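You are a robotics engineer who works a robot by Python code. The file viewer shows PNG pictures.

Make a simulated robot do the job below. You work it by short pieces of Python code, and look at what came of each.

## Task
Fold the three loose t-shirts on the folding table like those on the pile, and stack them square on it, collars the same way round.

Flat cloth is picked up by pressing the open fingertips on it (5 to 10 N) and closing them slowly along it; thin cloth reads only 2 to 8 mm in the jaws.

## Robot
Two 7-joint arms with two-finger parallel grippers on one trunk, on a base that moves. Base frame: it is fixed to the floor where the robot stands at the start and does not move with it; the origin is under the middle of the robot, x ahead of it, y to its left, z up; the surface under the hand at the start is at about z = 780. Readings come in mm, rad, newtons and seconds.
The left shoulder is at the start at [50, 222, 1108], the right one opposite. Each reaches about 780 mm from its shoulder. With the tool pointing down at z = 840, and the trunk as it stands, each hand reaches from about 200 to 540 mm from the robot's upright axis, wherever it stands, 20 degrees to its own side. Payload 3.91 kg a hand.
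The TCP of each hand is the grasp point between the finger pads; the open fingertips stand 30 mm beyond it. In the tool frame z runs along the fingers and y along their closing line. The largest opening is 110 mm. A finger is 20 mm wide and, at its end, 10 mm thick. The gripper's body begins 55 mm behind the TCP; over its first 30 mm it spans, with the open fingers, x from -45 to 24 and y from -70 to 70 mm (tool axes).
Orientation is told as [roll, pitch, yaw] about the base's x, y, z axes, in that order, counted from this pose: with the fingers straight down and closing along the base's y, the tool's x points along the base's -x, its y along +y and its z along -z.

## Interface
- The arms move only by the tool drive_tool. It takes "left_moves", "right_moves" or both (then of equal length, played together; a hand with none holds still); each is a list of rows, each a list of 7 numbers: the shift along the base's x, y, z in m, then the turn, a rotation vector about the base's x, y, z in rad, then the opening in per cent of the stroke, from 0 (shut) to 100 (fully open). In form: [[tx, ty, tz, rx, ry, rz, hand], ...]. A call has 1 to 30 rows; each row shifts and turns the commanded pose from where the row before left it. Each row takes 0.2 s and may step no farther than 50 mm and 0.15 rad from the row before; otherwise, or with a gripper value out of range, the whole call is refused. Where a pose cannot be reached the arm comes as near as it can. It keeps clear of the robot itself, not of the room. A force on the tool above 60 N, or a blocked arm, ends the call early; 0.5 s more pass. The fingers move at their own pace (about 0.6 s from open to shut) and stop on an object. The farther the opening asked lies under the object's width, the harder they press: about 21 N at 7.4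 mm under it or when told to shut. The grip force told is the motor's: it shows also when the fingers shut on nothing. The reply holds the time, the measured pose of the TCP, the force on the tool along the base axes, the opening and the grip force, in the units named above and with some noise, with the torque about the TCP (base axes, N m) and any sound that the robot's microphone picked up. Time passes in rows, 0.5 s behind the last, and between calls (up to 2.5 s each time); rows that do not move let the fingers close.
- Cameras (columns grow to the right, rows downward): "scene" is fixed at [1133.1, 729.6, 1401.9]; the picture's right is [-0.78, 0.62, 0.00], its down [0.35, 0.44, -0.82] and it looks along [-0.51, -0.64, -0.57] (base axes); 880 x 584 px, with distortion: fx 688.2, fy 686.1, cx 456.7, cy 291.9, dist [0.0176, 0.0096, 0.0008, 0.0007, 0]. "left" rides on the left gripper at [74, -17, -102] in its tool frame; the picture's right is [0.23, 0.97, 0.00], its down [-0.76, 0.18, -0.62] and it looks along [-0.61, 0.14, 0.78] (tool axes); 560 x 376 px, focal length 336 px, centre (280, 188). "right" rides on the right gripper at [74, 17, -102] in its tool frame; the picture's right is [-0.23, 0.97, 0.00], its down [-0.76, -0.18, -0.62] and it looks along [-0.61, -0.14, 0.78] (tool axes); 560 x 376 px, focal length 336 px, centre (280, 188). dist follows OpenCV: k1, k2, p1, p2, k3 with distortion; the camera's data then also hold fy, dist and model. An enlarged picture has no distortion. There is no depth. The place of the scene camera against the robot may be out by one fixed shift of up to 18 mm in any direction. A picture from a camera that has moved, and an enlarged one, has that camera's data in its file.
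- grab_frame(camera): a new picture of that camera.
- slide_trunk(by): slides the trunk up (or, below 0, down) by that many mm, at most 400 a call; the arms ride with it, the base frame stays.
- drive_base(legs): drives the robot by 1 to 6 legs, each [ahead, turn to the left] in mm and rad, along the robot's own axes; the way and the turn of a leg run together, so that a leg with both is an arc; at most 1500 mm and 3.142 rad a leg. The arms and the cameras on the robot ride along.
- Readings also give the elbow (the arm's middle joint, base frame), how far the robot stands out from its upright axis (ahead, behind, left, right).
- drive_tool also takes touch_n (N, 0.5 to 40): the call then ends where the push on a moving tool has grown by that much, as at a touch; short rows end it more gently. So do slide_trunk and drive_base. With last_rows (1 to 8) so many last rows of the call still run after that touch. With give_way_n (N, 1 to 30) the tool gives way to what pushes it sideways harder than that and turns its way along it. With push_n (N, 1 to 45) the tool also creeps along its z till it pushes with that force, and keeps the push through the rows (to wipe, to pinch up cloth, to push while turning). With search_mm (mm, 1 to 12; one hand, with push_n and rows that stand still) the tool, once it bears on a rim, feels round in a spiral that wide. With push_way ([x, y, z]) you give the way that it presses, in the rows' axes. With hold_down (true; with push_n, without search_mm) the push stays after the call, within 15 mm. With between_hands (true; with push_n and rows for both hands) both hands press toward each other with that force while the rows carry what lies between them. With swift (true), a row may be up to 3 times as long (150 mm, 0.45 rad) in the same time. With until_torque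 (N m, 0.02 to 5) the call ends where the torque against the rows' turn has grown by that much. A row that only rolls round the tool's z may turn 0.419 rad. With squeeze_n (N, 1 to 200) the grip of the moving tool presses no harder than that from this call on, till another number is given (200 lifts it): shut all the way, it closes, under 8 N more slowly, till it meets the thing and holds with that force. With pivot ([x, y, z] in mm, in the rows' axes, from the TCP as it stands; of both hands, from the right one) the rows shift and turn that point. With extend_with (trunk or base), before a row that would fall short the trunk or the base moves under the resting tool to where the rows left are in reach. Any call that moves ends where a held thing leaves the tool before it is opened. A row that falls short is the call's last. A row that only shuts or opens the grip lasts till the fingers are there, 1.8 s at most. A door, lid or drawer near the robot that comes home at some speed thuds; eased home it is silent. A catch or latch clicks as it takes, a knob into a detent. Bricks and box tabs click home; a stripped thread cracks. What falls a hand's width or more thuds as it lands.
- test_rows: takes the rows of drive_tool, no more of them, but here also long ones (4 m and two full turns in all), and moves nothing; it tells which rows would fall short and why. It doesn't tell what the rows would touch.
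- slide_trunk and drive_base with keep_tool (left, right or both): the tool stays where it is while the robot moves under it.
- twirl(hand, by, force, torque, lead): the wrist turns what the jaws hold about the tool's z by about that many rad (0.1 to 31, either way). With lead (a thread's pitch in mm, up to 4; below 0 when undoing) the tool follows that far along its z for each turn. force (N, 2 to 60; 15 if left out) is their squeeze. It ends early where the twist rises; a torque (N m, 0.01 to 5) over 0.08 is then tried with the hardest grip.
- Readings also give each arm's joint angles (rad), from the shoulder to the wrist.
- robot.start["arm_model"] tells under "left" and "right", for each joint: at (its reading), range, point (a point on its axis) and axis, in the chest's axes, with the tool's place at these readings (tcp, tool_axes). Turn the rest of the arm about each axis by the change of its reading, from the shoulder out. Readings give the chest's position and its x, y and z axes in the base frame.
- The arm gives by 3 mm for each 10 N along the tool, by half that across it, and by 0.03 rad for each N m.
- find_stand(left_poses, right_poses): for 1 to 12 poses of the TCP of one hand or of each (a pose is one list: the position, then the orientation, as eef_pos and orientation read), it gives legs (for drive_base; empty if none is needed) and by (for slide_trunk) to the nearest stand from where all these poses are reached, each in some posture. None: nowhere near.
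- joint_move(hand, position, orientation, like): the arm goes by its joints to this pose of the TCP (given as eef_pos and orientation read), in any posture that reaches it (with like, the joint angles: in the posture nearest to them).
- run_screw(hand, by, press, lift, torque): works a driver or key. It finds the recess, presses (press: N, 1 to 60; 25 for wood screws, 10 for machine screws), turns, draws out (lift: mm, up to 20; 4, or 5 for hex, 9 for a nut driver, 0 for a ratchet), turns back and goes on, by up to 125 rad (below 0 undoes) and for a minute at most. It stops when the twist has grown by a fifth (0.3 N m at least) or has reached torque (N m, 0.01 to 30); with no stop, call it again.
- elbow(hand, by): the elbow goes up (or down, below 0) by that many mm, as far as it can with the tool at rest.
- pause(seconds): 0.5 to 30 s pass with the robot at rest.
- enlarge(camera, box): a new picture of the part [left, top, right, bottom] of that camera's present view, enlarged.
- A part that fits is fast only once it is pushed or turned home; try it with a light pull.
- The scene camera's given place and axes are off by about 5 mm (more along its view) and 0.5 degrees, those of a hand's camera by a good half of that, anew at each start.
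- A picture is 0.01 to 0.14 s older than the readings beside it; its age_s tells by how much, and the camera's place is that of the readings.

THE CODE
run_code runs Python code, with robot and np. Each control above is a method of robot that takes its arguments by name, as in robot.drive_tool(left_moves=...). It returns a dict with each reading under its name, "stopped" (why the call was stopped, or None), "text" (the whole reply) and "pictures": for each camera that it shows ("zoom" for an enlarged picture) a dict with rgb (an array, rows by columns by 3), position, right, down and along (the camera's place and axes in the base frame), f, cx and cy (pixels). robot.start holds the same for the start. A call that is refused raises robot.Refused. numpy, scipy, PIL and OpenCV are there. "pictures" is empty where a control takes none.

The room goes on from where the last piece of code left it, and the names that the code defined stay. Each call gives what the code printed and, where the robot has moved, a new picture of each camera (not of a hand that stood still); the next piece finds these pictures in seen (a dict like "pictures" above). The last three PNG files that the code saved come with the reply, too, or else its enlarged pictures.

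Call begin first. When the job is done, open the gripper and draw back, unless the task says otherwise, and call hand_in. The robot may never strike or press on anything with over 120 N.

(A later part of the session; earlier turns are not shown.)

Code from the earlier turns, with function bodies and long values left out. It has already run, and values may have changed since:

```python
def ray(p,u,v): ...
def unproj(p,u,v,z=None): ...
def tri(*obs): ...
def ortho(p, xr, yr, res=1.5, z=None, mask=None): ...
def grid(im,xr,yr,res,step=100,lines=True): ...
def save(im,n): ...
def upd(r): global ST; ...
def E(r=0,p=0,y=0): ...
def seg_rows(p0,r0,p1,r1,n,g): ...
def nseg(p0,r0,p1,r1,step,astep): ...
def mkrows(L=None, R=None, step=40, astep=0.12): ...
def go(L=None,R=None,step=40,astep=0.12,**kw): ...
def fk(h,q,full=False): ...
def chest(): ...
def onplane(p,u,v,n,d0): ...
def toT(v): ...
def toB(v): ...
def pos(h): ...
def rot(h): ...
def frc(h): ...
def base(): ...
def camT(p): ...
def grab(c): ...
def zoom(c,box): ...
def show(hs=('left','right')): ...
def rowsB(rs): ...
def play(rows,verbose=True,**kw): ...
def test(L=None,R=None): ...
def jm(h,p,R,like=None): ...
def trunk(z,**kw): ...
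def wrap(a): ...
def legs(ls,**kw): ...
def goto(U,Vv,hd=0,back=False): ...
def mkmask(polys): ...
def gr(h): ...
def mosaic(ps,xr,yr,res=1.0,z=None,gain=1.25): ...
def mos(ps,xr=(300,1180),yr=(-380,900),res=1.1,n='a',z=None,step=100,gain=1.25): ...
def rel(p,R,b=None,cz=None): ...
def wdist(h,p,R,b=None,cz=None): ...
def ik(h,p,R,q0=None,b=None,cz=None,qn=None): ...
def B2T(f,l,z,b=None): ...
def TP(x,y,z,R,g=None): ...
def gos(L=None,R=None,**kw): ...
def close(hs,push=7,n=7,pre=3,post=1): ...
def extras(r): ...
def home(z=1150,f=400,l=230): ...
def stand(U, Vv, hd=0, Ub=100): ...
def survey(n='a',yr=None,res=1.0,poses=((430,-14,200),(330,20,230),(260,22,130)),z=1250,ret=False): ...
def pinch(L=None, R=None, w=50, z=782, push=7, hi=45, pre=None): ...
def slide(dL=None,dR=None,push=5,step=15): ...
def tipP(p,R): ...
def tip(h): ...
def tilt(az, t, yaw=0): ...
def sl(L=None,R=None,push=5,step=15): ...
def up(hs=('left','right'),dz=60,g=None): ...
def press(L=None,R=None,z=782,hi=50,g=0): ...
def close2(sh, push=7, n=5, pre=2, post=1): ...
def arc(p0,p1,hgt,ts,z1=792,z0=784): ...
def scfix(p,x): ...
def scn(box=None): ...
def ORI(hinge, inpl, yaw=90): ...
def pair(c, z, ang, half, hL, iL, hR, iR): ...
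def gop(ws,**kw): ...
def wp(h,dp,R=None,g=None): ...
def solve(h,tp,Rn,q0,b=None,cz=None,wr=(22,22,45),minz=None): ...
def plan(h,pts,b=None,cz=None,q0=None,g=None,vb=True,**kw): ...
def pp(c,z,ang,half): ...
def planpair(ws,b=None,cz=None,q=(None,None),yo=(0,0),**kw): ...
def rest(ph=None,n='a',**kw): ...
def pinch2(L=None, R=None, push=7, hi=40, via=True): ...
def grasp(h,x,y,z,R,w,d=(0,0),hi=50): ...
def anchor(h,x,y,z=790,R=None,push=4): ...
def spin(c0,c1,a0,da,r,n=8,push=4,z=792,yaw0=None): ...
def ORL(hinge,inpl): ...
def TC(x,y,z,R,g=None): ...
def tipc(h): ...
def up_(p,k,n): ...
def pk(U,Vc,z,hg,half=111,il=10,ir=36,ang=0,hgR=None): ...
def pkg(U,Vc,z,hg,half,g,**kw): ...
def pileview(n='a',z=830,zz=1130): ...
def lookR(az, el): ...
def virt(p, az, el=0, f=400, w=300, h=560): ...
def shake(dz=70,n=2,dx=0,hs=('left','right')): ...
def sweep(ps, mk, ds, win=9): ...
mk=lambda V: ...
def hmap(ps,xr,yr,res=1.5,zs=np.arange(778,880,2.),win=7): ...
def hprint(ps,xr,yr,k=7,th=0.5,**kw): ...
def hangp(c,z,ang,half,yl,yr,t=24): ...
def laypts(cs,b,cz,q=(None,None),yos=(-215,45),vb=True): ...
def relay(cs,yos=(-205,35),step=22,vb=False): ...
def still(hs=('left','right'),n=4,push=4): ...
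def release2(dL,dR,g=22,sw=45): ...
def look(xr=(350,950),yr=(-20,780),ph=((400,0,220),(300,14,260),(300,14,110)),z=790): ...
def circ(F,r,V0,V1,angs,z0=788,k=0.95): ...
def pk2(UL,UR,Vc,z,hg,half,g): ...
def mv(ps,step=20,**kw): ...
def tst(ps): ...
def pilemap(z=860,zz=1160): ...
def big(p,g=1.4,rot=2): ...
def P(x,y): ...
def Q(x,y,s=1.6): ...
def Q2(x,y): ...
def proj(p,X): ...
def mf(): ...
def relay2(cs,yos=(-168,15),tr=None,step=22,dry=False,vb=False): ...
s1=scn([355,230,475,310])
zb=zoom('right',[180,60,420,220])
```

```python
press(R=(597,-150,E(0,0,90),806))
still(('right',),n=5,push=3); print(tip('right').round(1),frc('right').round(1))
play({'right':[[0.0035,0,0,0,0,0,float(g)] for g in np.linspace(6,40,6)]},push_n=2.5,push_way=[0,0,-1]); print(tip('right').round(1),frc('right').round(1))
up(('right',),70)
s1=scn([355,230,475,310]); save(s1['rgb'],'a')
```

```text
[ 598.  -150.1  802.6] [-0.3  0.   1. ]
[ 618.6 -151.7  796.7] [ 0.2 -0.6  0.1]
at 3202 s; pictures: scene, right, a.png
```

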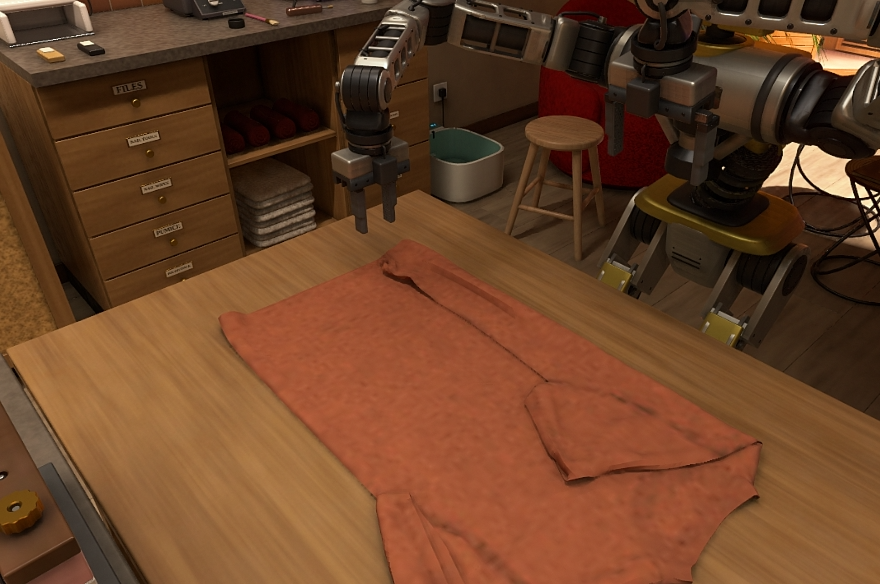

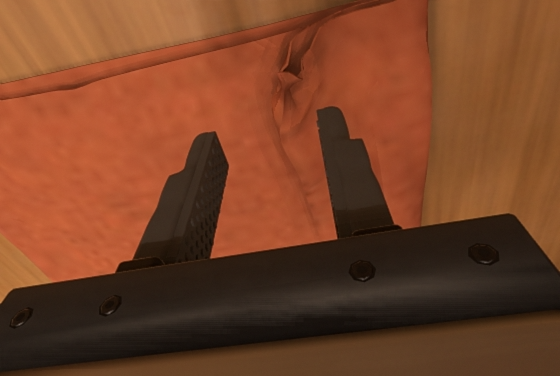

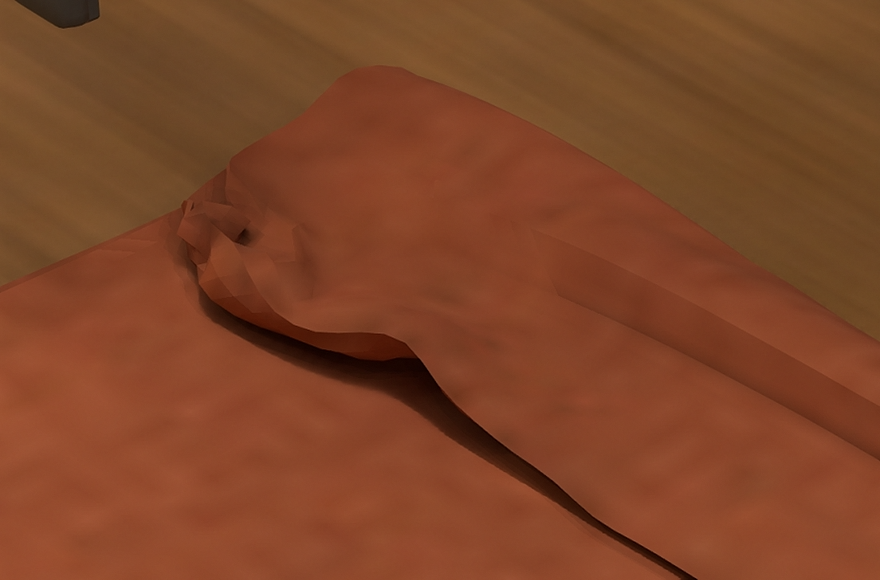

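```python
press(R=(596,-148,E(0,0,90),790))
still(('right',),n=5,push=4); print(tip('right').round(1),frc('right').round(1))
play({'right':[[0.0035,0,0,0,0,0,float(g)] for g in np.linspace(6,40,6)]},push_n=4,push_way=[0,0,-1]); print(tip('right').round(1),frc('right').round(1))
up(('right',),70)
s1=scn([355,230,475,310]); save(s1['rgb'],'a')
```

```text
[ 596.3 -146.6  785.1] [ 0.2 -0.7  3.3]
[ 616.4 -146.9  786. ] [-2.6  0.1  3.4]
at 3208 s; pictures: scene, right, a.png
```

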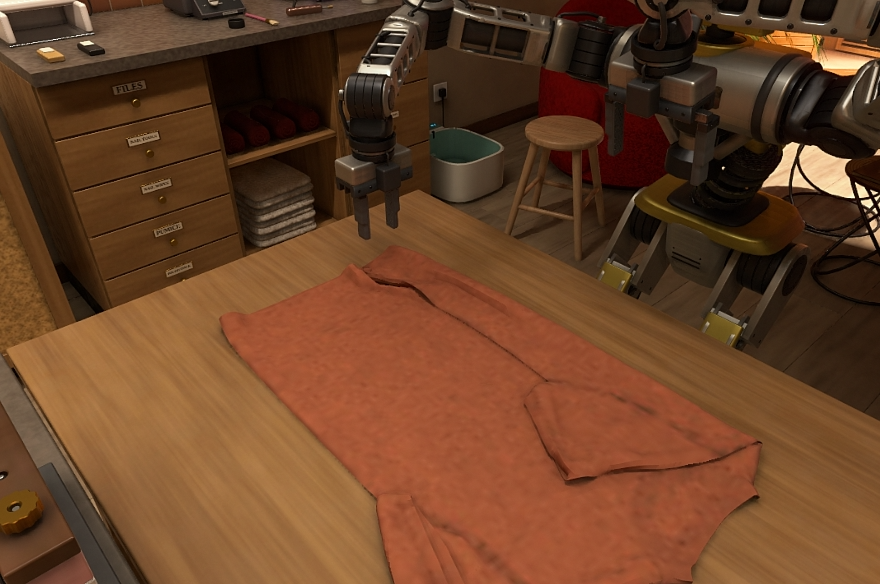

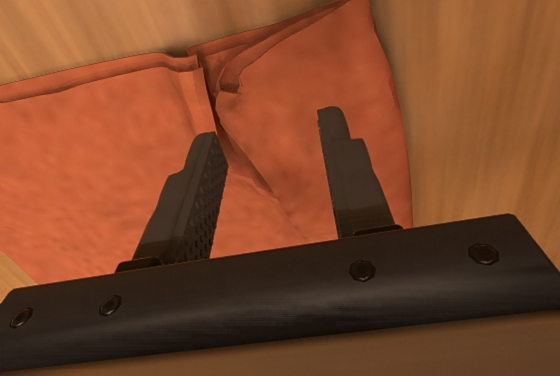

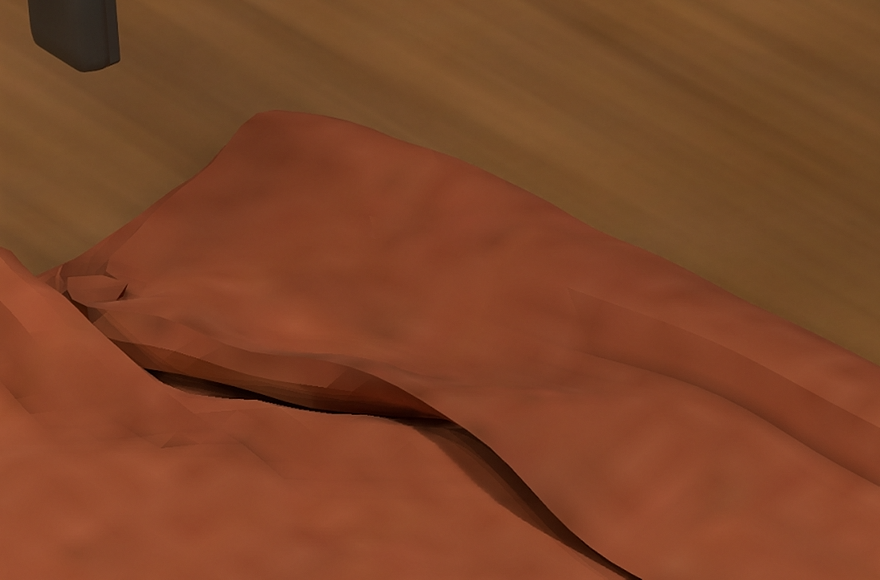

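```python
gos(L=[TP(560,380,900,E(0,0,0),60)],R=[TP(590,-130,860,E(0,0,30),50)])
press(L=(560,380,E(0,0,0),792),R=(590,-118,E(0,0,0),790),g=60)
still(n=5,push=6); print(tip('left').round(1),tip('right').round(1))
sl(L=[(558,380),(425,380)],R=[(562,-120),(428,-120)],push=6,step=12)
up(dz=60)
ps=look(xr=(350,950),yr=(-250,600),ph=((480,-12,220),(450,5,220),(350,10,260),(350,10,110)),z=788)
```

```text
[561.1 380.7 784.2] [ 590.  -117.9  785.2]
  left tip [426.7 378.4 783.8] F [ 1.5 -0.4  5.5]
  right tip [ 432.  -119.8  784.6] F [1.4 0.9 7.2]
at 3227 s; pictures: scene, right, left, a.png
```

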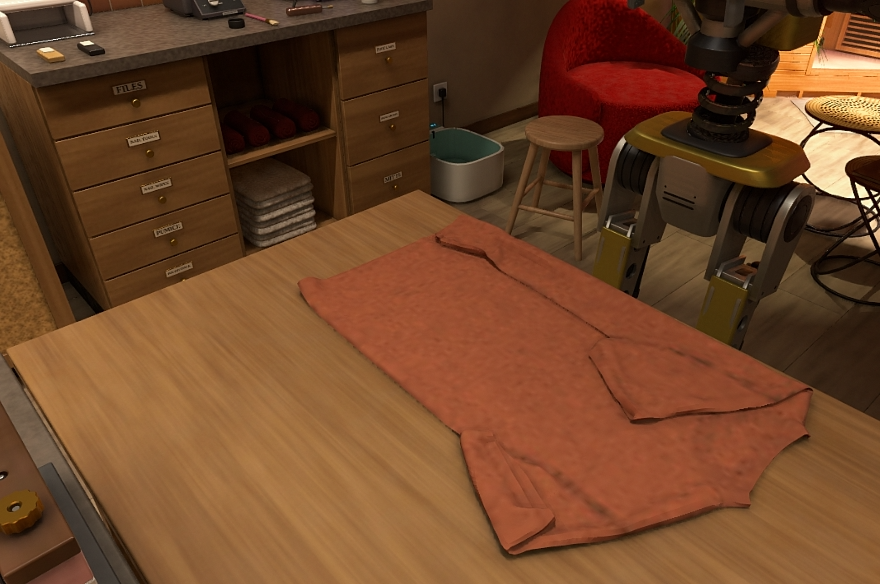

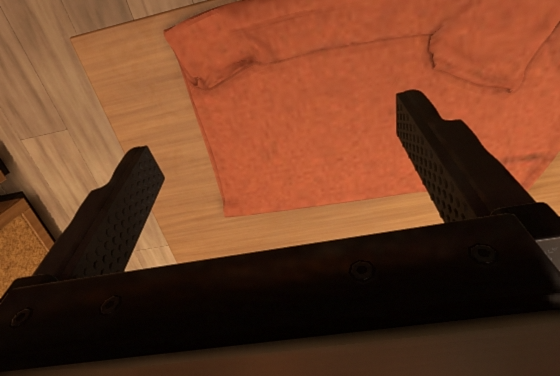

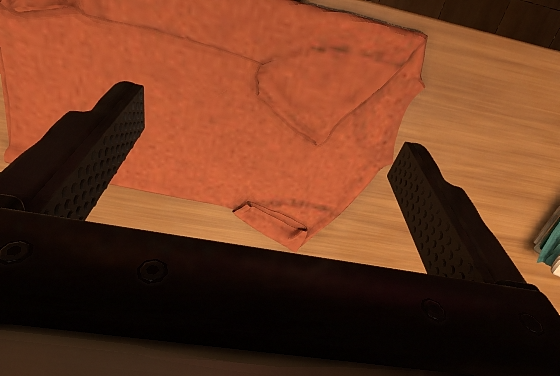

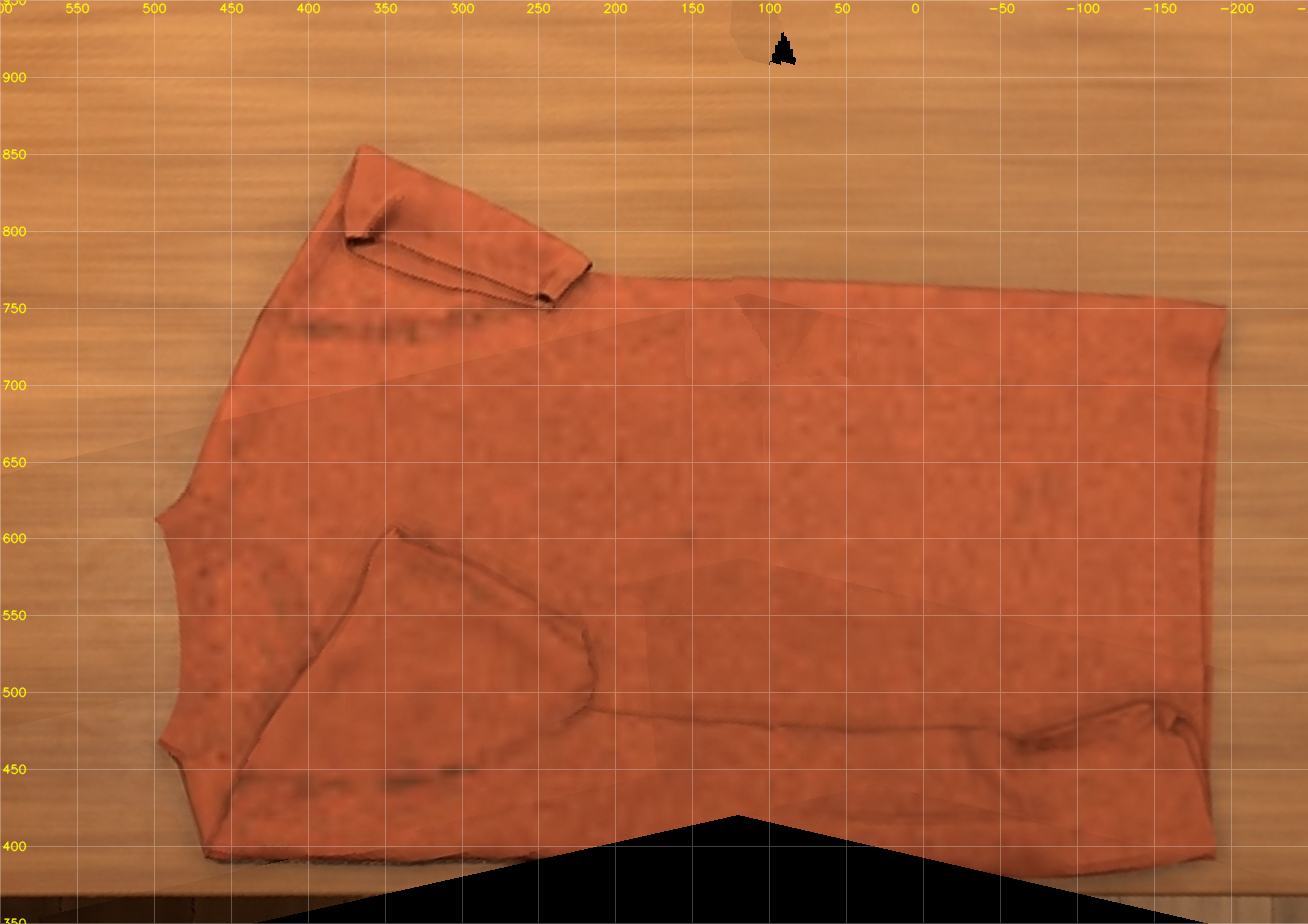

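```python
legs([[85,0]]); trunk(1060)
gos(L=[TP(720,385,900,tilt(0,8,0),100)],R=[TP(680,-160,890,tilt(0,5,0),100)])
a1=gr('left'); b1=gr('right')
gos(L=[TP(720,335,900,tilt(0,8,0),100)],R=[TP(680,-210,890,tilt(0,5,0),100)])
a2=gr('left'); b2=gr('right')
save(np.vstack([np.hstack([a1['rgb'],a2['rgb']]),np.hstack([b1['rgb'],b2['rgb']])]),'a')
s1=scn([450,440,630,560]); save(s1['rgb'],'b'); s2=scn([270,255,390,335]); save(s2['rgb'],'c'); print(base())
```

```text
[197.55 113.31  -0.  ]
at 3235 s; pictures: scene, right, left, a.png, b.png, c.png
```

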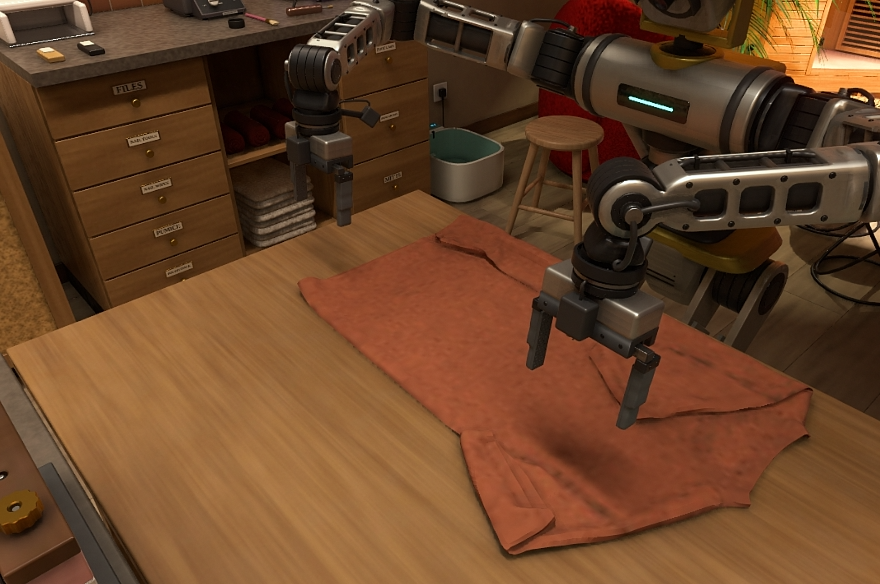

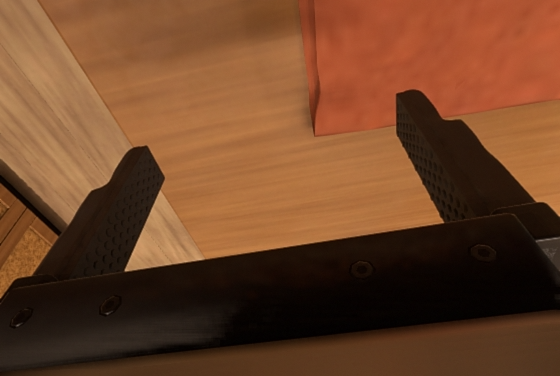

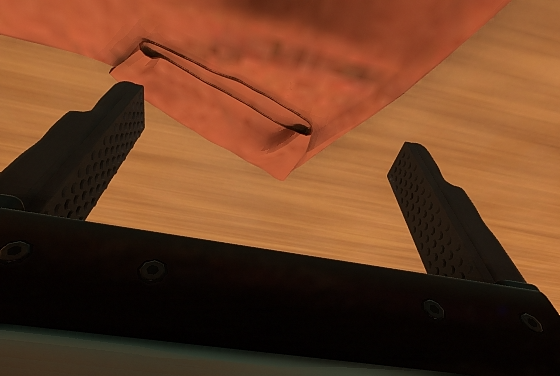

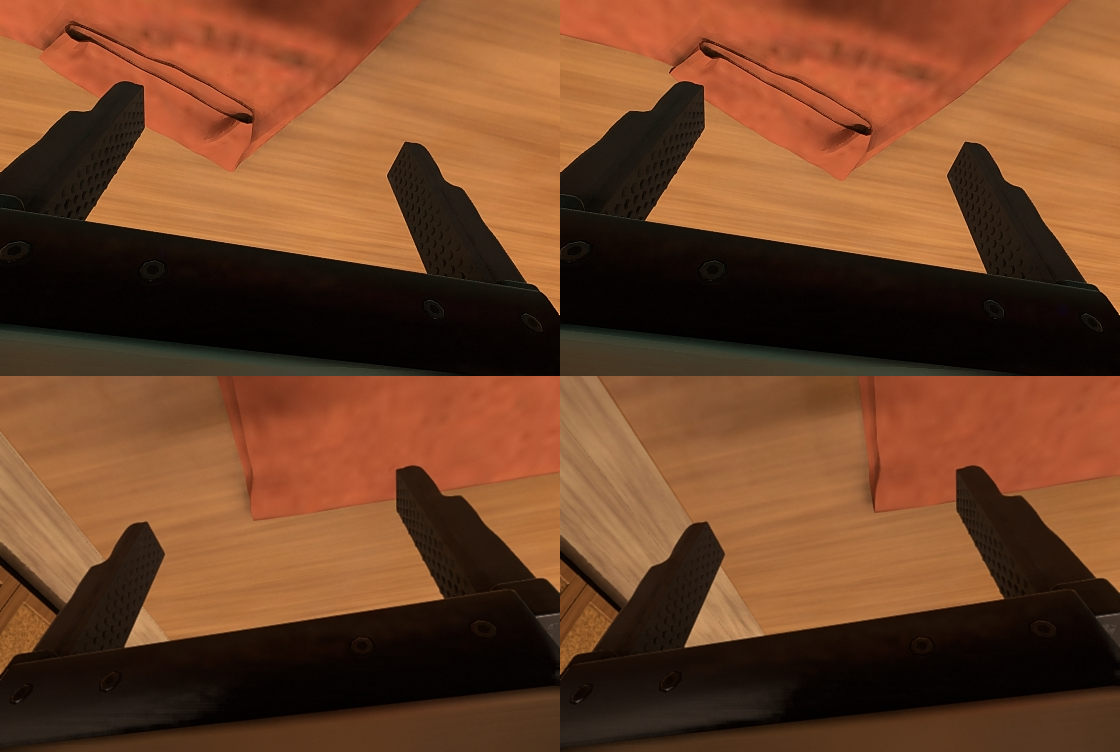

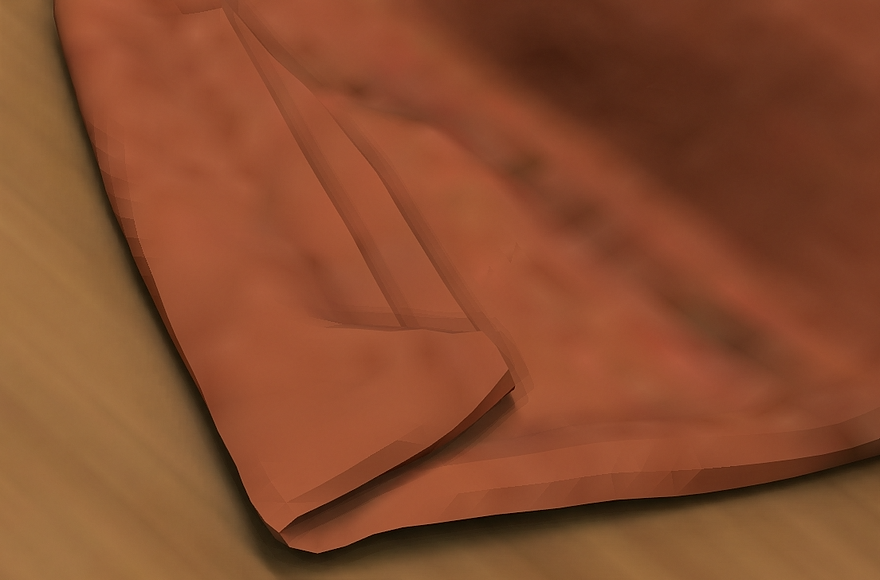

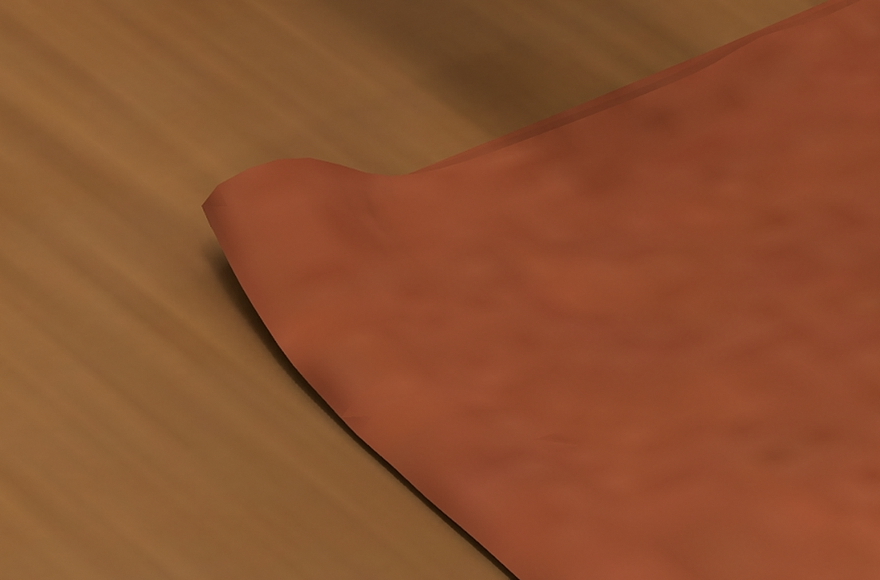

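```python
print(tri((a1,253,118),(a2,311,129)), tri((a1,233,171),(a2,284,181)), tri((a1,245,123),(a2,304,135)),tri((a1,68,25),(a2,143,40)))
print(tri((a1,253,118),(s1,514,388)), tri((a2,311,129),(s1,514,388)), tri((a2,304,135),(s1,480,332)))
print(tri((b1,254,144),(b2,315,136)), tri((b1,254,144),(s2,203,206)))
hprint([a1,a2],(760,870),(310,410),k=6)
```

```text
(array([784.6, 373.3, 799.9]), [0.6, 0.6]) (array([844.7, 365.4, 802.7]), [1.4, 1.4]) (array([785.8, 367.8, 807.6]), [1.0, 1.0]) (array([743.3, 244. , 799.8]), [0.2, 0.2])
(array([787.9, 372.1, 795.1]), [1.5, 1.5]) (array([788.6, 372.8, 796.6]), [1.6, 1.6]) (array([789.1, 364.9, 807.3]), [3.5, 3.5])
(array([ 750.6, -195.5,  792.3]), [0.3, 0.3]) (array([ 747.8, -194.4,  796.9]), [0.0, 0.0])
870  812  862  862  862  828  806  782  828  828  828  828  828
861  810  810  808  808  830  808  808  830  830  828  836  836
852  816  814  814  814  816  816  816  842  836  838  778  778
843  860  822  822  824  824  824  824  850  844  844  782  782
834  866  830  830  832  832  834  832  858  852  852  788  858
825  872  836  838  840  802  806  840  864  860  858  796  866
816  878  842  846  846  808  808  850  872  868  866  872  874
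807  848  848  852  854  804  858  878  796  874  874  878  796
798  778  856  860  862  806  784  812  812  778  778  792  806
789  794  864  866  870  872  798  816  820    .  778  778  778
780  804  804  874  876  878  812  818  828  778  778  778  778
771  820  830  794  878  788  822    .    .    .  780  778  878
762  834  796  802  788  790  778  778    .    .    .    .  878
     410  401  392  383  374  365  356  347  338  329  320  311
at 3235 s; pictures: none, as the robot has not moved
```

```python
gos(R=[TP(730,-180,870,E(0,0,45),47)])
grasp('right',747,-170,783,E(0,0,90),47,d=(-1,0),hi=45)
grasp('left',799,367,795,E(0,0,0),42,d=(0,-0.5),hi=45)
gos(L=[wp('left',[-12,-2,30])],R=[wp('right',[-5,0,22])],step=15)
save(scn([430,380,700,560])['rgb'],'a'); show()
```

```text
right tip [ 724.1 -169.9  783. ] w 3.2 gf 18.8 F [0.2 0.9 0.5]
  left tip [798.8 356.2 795. ] w 2.3 gf 21.4 F [-0.  -0.3  0.4]
left pos [786.9 355.8 855.9] ori [ 0.1  0.  -0. ] F [ 0.7 -0.5 -0.9] w 2.3 gf 20.5 elb [ 520.  457. 1083.] q [ 1.68  0.47 -1.87  0.94  1.8  -1.43  0.43]
right pos [ 720.4 -169.1  835.3] ori [-0.2 -0.2 89.8] F [-0.6 -0.3  0. ] w 3.2 gf 18.6 elb [ 469. -302. 1084.] q [ 1.73  0.78 -1.95  1.37  1.74 -1.34 -1.01]
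t 3246.1 base [197.6 113.3  -0. ] chestz 1060.0 stopped None 08:53
at 3246 s; pictures: scene, right, left, a.png
```

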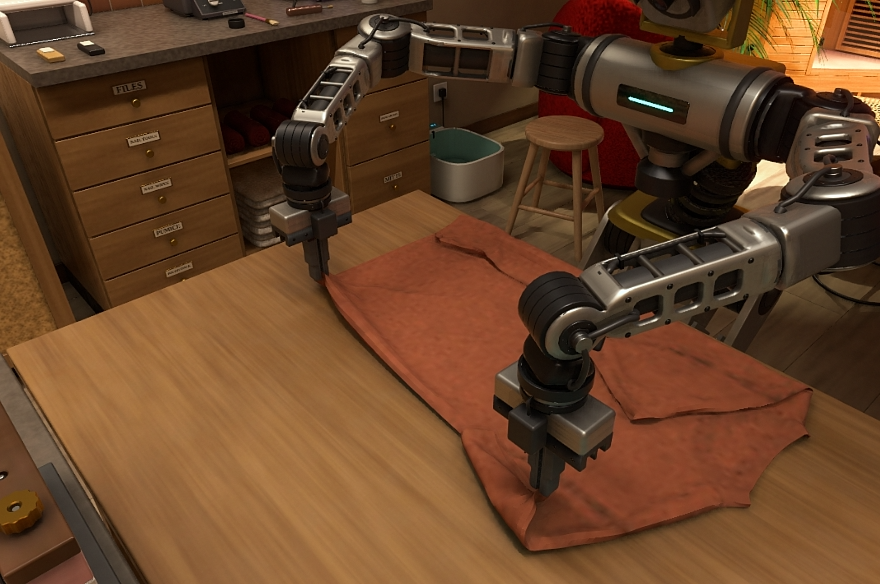

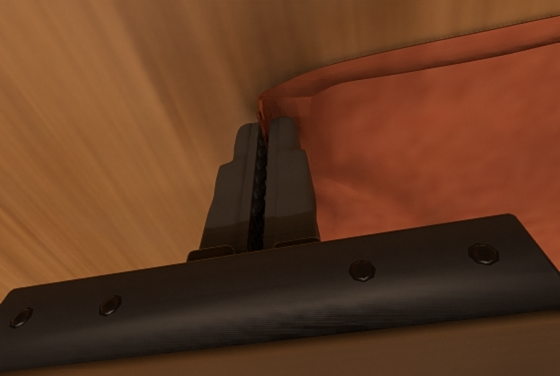

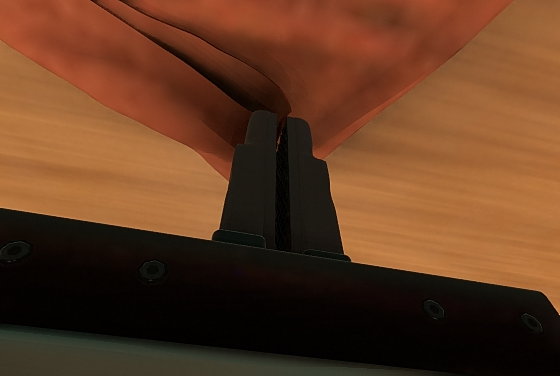

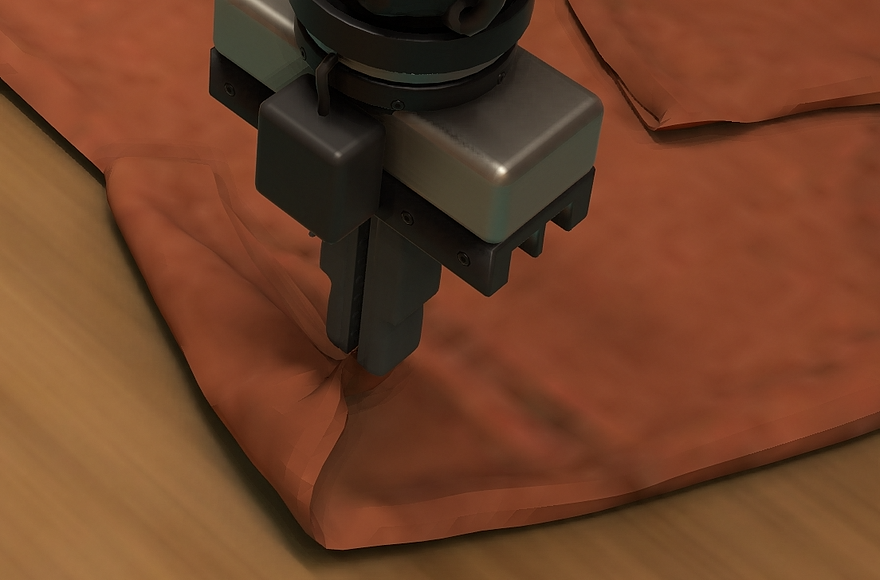

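```python
L=[TP(760,350,885,E(0,0,0),0),TP(710,345,930,E(0,0,0),0),TP(650,342,945,E(0,0,0),0),TP(580,341,925,tilt(180,5,0),0),TP(510,340,875,tilt(180,12,0),0),TP(470,340,830,tilt(180,16,0),0)]
R=[TP(708,-169,825,E(0,0,90),0),TP(690,-169,838,E(0,0,90),0),TP(668,-169,842,E(0,0,90),0),TP(645,-168,838,tilt(0,5,90),0),TP(625,-168,824,tilt(0,12,90),0),TP(613,-168,810,tilt(0,16,90),0)]
gos(L=L,R=R,step=20)
show(); mos([gr('scene')],xr=(350,900),yr=(-250,600),res=0.8,n='b',z=790,step=50,gain=1.0);
```

```text
left pos [477.6 340.7 859.8] ori [ 0.1 16.3 -0.2] F [ 0.2  1.2 -0.4] w 2.3 gf 21.3 elb [ 402.  590. 1098.] q [ 1.86  1.07 -1.96  2.26  1.84 -1.49  1.13]
right pos [ 604.2 -167.6  840.1] ori [-15.5   0.1  90.1] F [ 0.8  0.3 -0.3] w 3.2 gf 18.6 elb [ 365. -379. 1086.] q [ 1.83  1.21 -2.    2.15  1.31 -1.2  -0.59]
t 3251.5 base [197.6 113.3  -0. ] chestz 1061.5 stopped None 08:54
at 3252 s; pictures: scene, right, left, b.png
```

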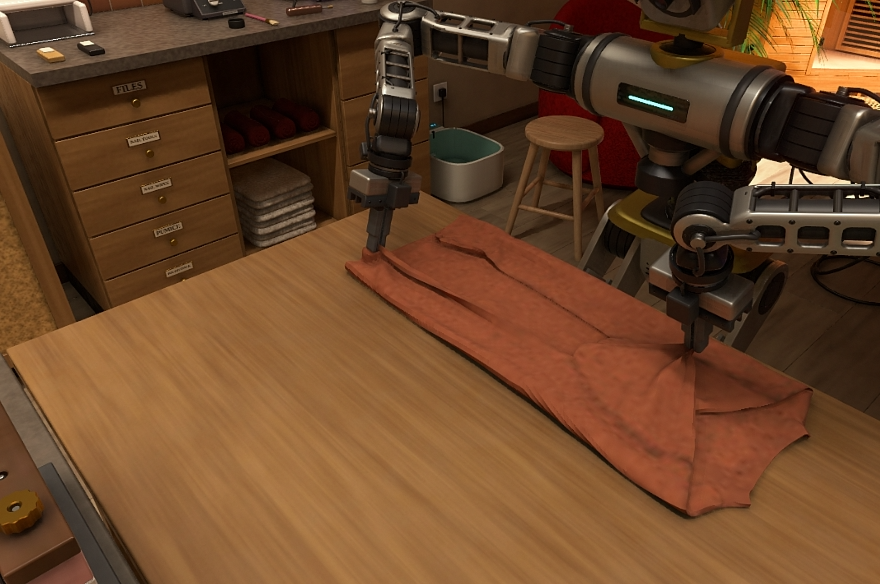

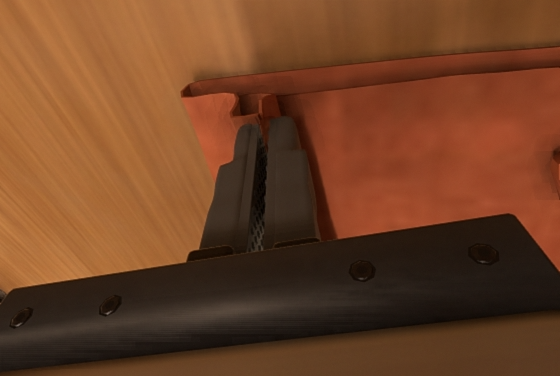

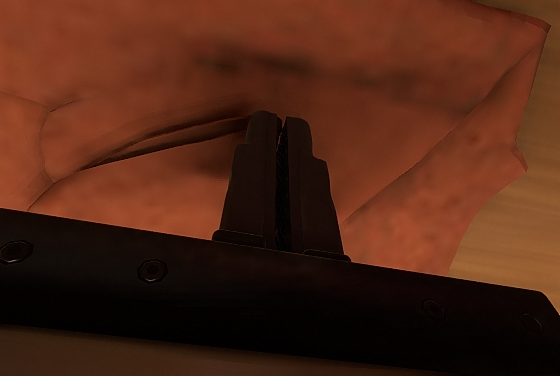

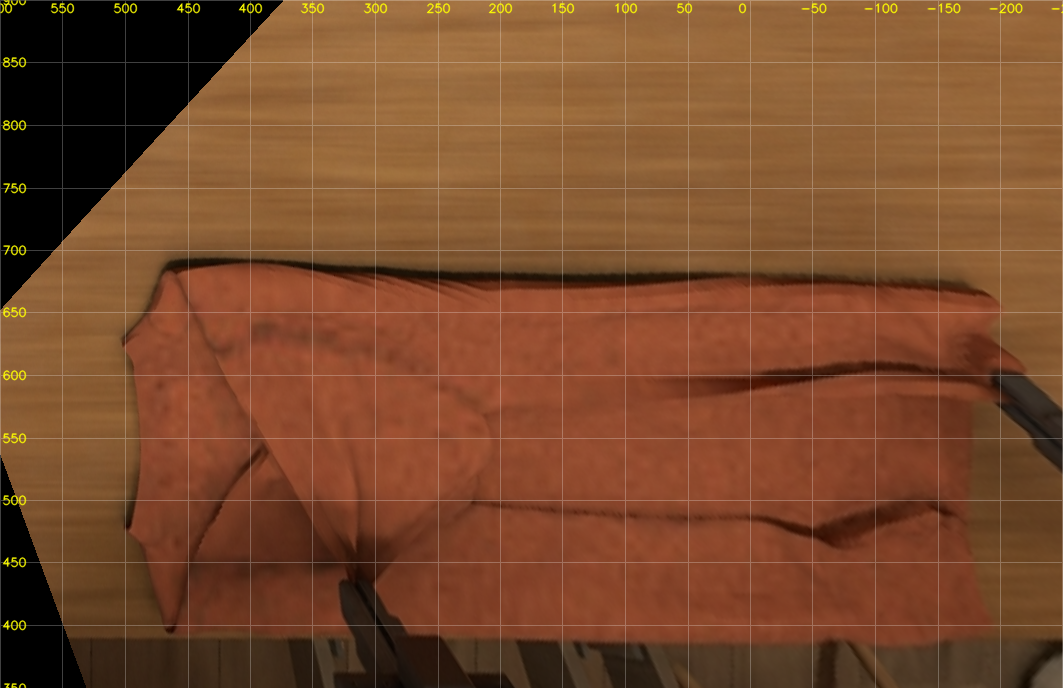

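```python
gos(L=[TP(458,340,806,tilt(180,18,0),0)],R=[TP(600,-166,798,tilt(0,20,90),0)],step=15)
gos(L=[wp('left',[0,0,1],None,22),wp('left',[-16,4,8],tilt(180,24,0),32),wp('left',[-10,4,60],tilt(180,24,0),32)],R=[wp('right',[-6,0,1],None,22),wp('right',[-45,0,8],tilt(0,8,90),32),wp('right',[-45,0,60],tilt(0,0,90),32)],step=14)
legs([[-80,0]])
ps=look(xr=(350,750),yr=(-250,560),ph=((400,0,220),(330,14,260),(300,18,110)),z=790)
```

```text
at 3266 s; pictures: scene, right, left, a.png
```

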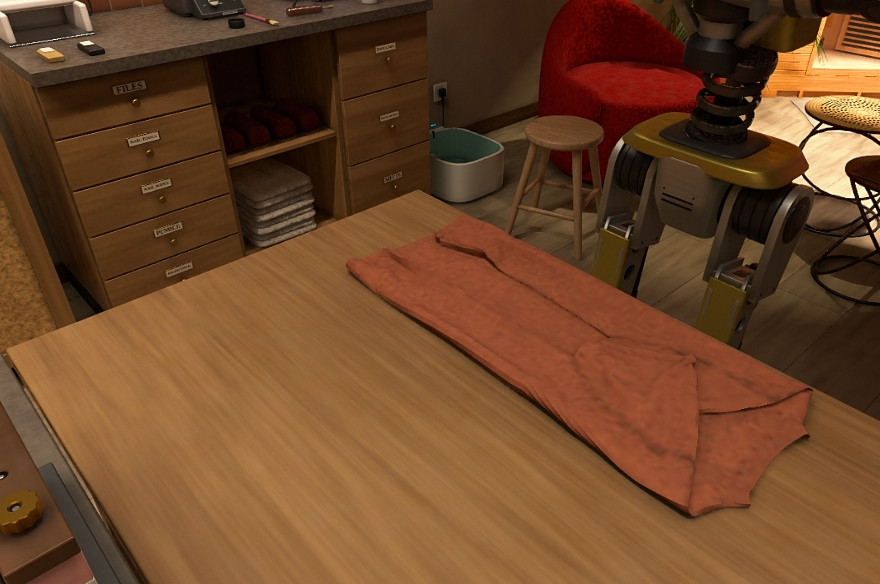

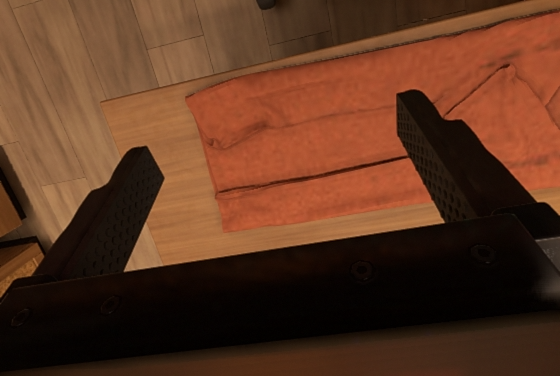

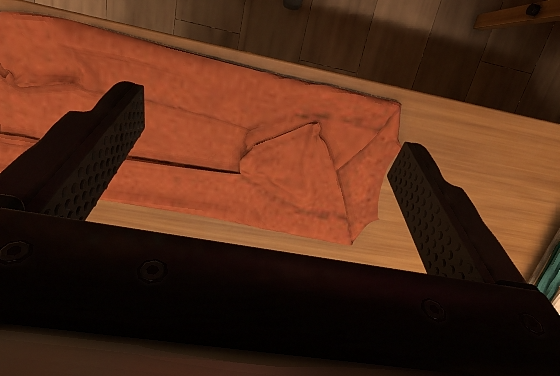

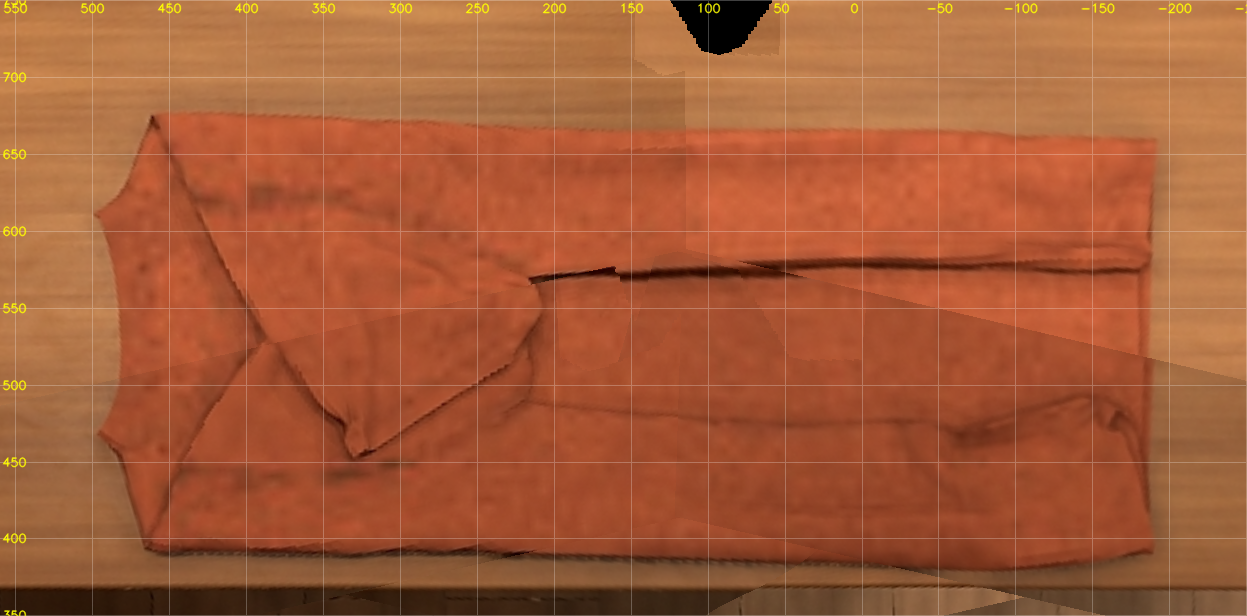

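```python
home(1200,f=380)
stand(120,-53,0)
trunk(1060)
print(test(L=[TP(636,-150,830,E(0,0,0),54),TP(636,-150,790,E(0,0,0),54),TP(636,-120,945,E(0,0,0),54),TP(640,130,808,tilt(90,12,0),54)],R=[TP(411,-150,830,E(0,0,0),54),TP(411,-150,790,E(0,0,0),54),TP(411,-120,945,E(0,0,0),54),TP(415,130,808,tilt(90,12,0),54)]))
```

```text
base [121.3 -54.    0.2]
  test: every row is in reach
True
at 3283 s; pictures: scene, right, left
```

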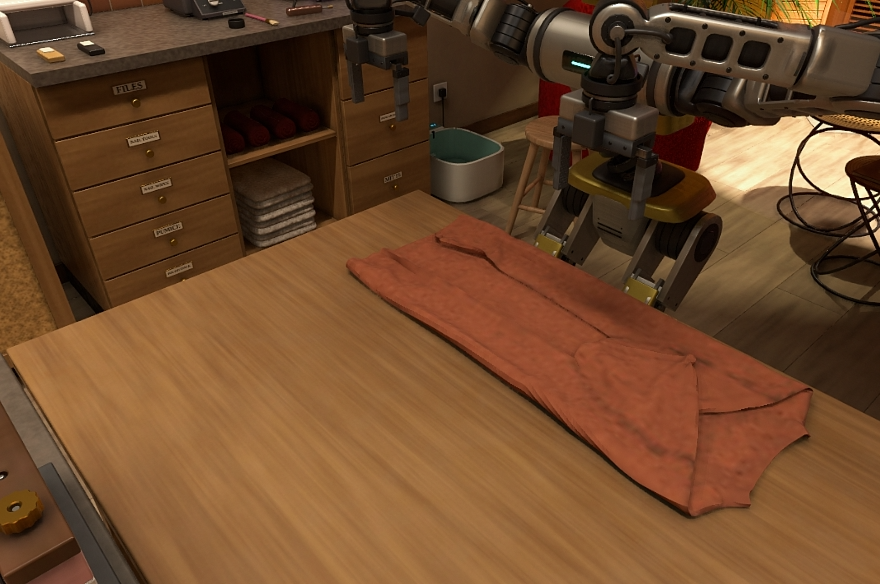

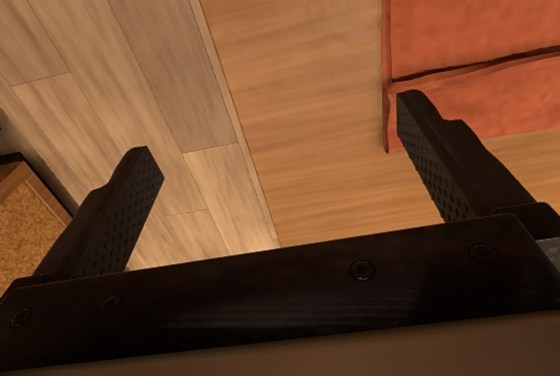

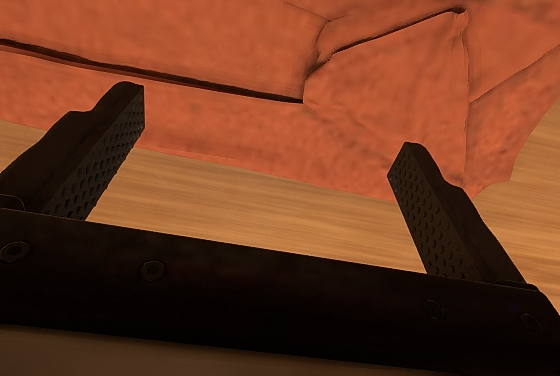

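```python
gos(L=[TP(636,60,920,E(0,0,0),54),TP(636,-150,860,E(0,0,0),54)],R=[TP(420,-230,900,E(0,0,0),54),TP(413,-150,860,E(0,0,0),54)])
pinch2(L=(636,-150,E(0,0,0),54,(0,1),790),R=(413,-150,E(0,0,0),54,(0,1),790),push=8)
gos(L=[wp('left',[0,3,50])],R=[wp('right',[0,3,50])],step=15)
save(scn([290,160,560,340])['rgb'],'a'); show()
```

```text
left tip [ 638.5 -125.1  784.1] w 7.6 gf 11.9 F [ 0.  -2.5  8.2]
  right tip [ 413.7 -123.1  784.9] w 6.1 gf 7.3 F [-0.  -2.7  8.4]
left pos [ 636.6 -119.8  861.1] ori [-0.5 -0.1  0.4] F [ 0.3  0.2 -0.4] w 7.6 gf 10.8 elb [ 461.  107. 1094.] q [ 1.7  -0.15 -1.88  0.88  1.89 -1.4   0.99]
right pos [ 413.4 -117.9  861.7] ori [-0.1 -0.2 -0.3] F [0.6 0.5 0. ] w 5.1 gf 21.2 elb [ 437. -393. 1143.] q [ 1.9   0.47 -1.91  2.26  1.68 -1.25  1.74]
t 3291.2 base [121.5 -54.1   0.2] chestz 1059.1 stopped None 08:57
at 3291 s; pictures: scene, right, left, a.png
```

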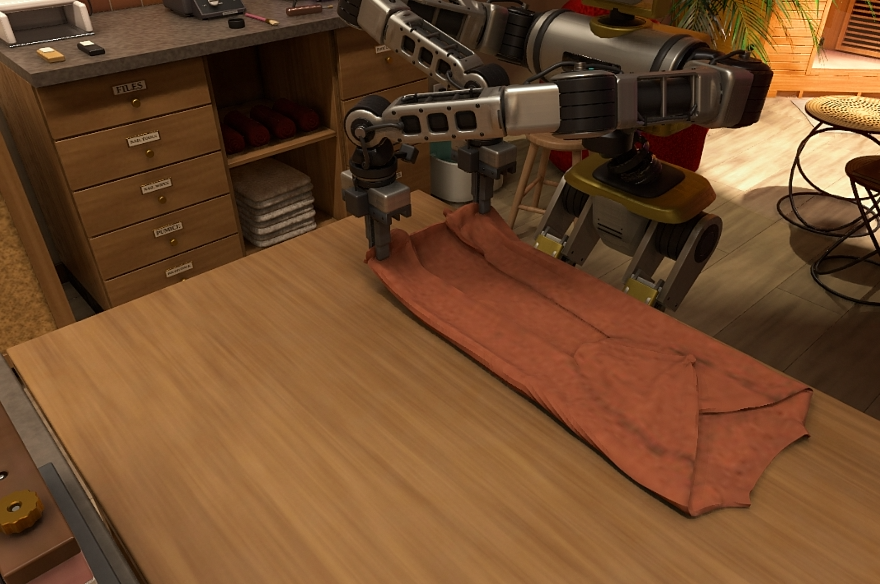

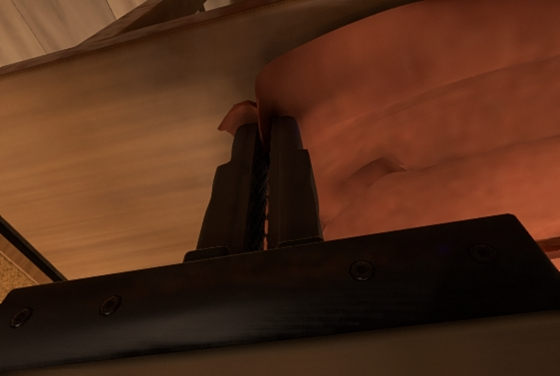

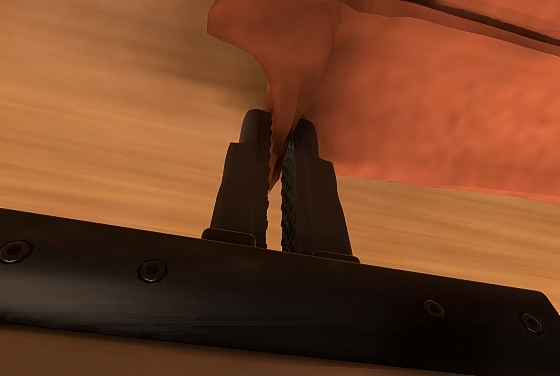

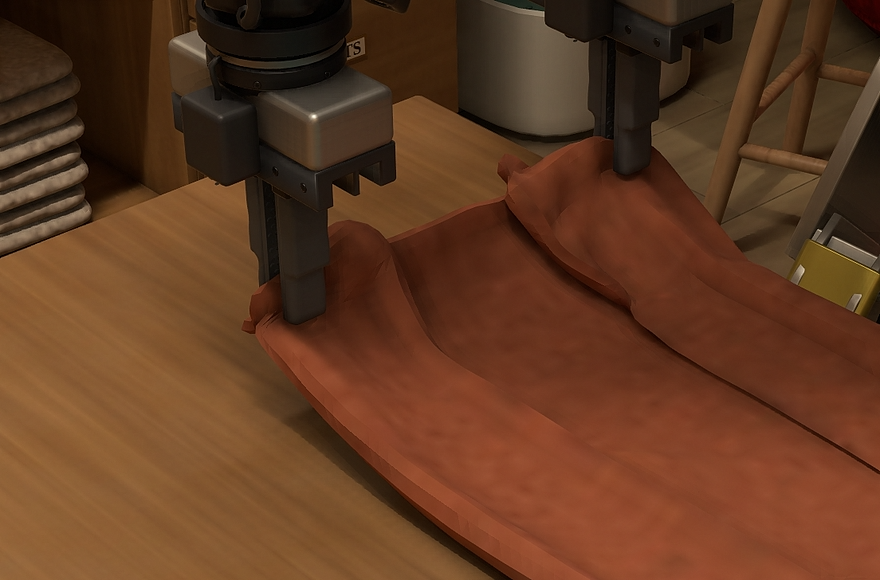

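```python
gos(L=[TP(641,-118,945,E(0,0,0),0)],R=[TP(418,-118,945,E(0,0,0),0)],step=20)
trunk(1235)
show(); mos([gr('scene')],xr=(330,800),yr=(-250,560),res=0.8,n='b',z=790,step=50,gain=1.0);
```

```text
left pos [ 641.6 -119.2 1149.2] ori [-0.1  0.3 -0.1] F [-0.2  0.3 -0.6] w 7.6 gf 10.9 elb [ 447.   93. 1318.] q [ 1.89 -0.19 -1.81  0.73  2.   -1.61  0.89]
right pos [ 417.4 -118.8 1150.6] ori [0.2 0.  0.2] F [ 0.4 -0.4  0.3] w 5.1 gf 20.3 elb [ 409. -407. 1367.] q [ 2.11  0.53 -1.7   2.17  2.04 -1.44  1.59]
t 3295.8 base [121.5 -54.1   0.1] chestz 1234.5 stopped None 08:58
at 3296 s; pictures: scene, right, left, b.png
```

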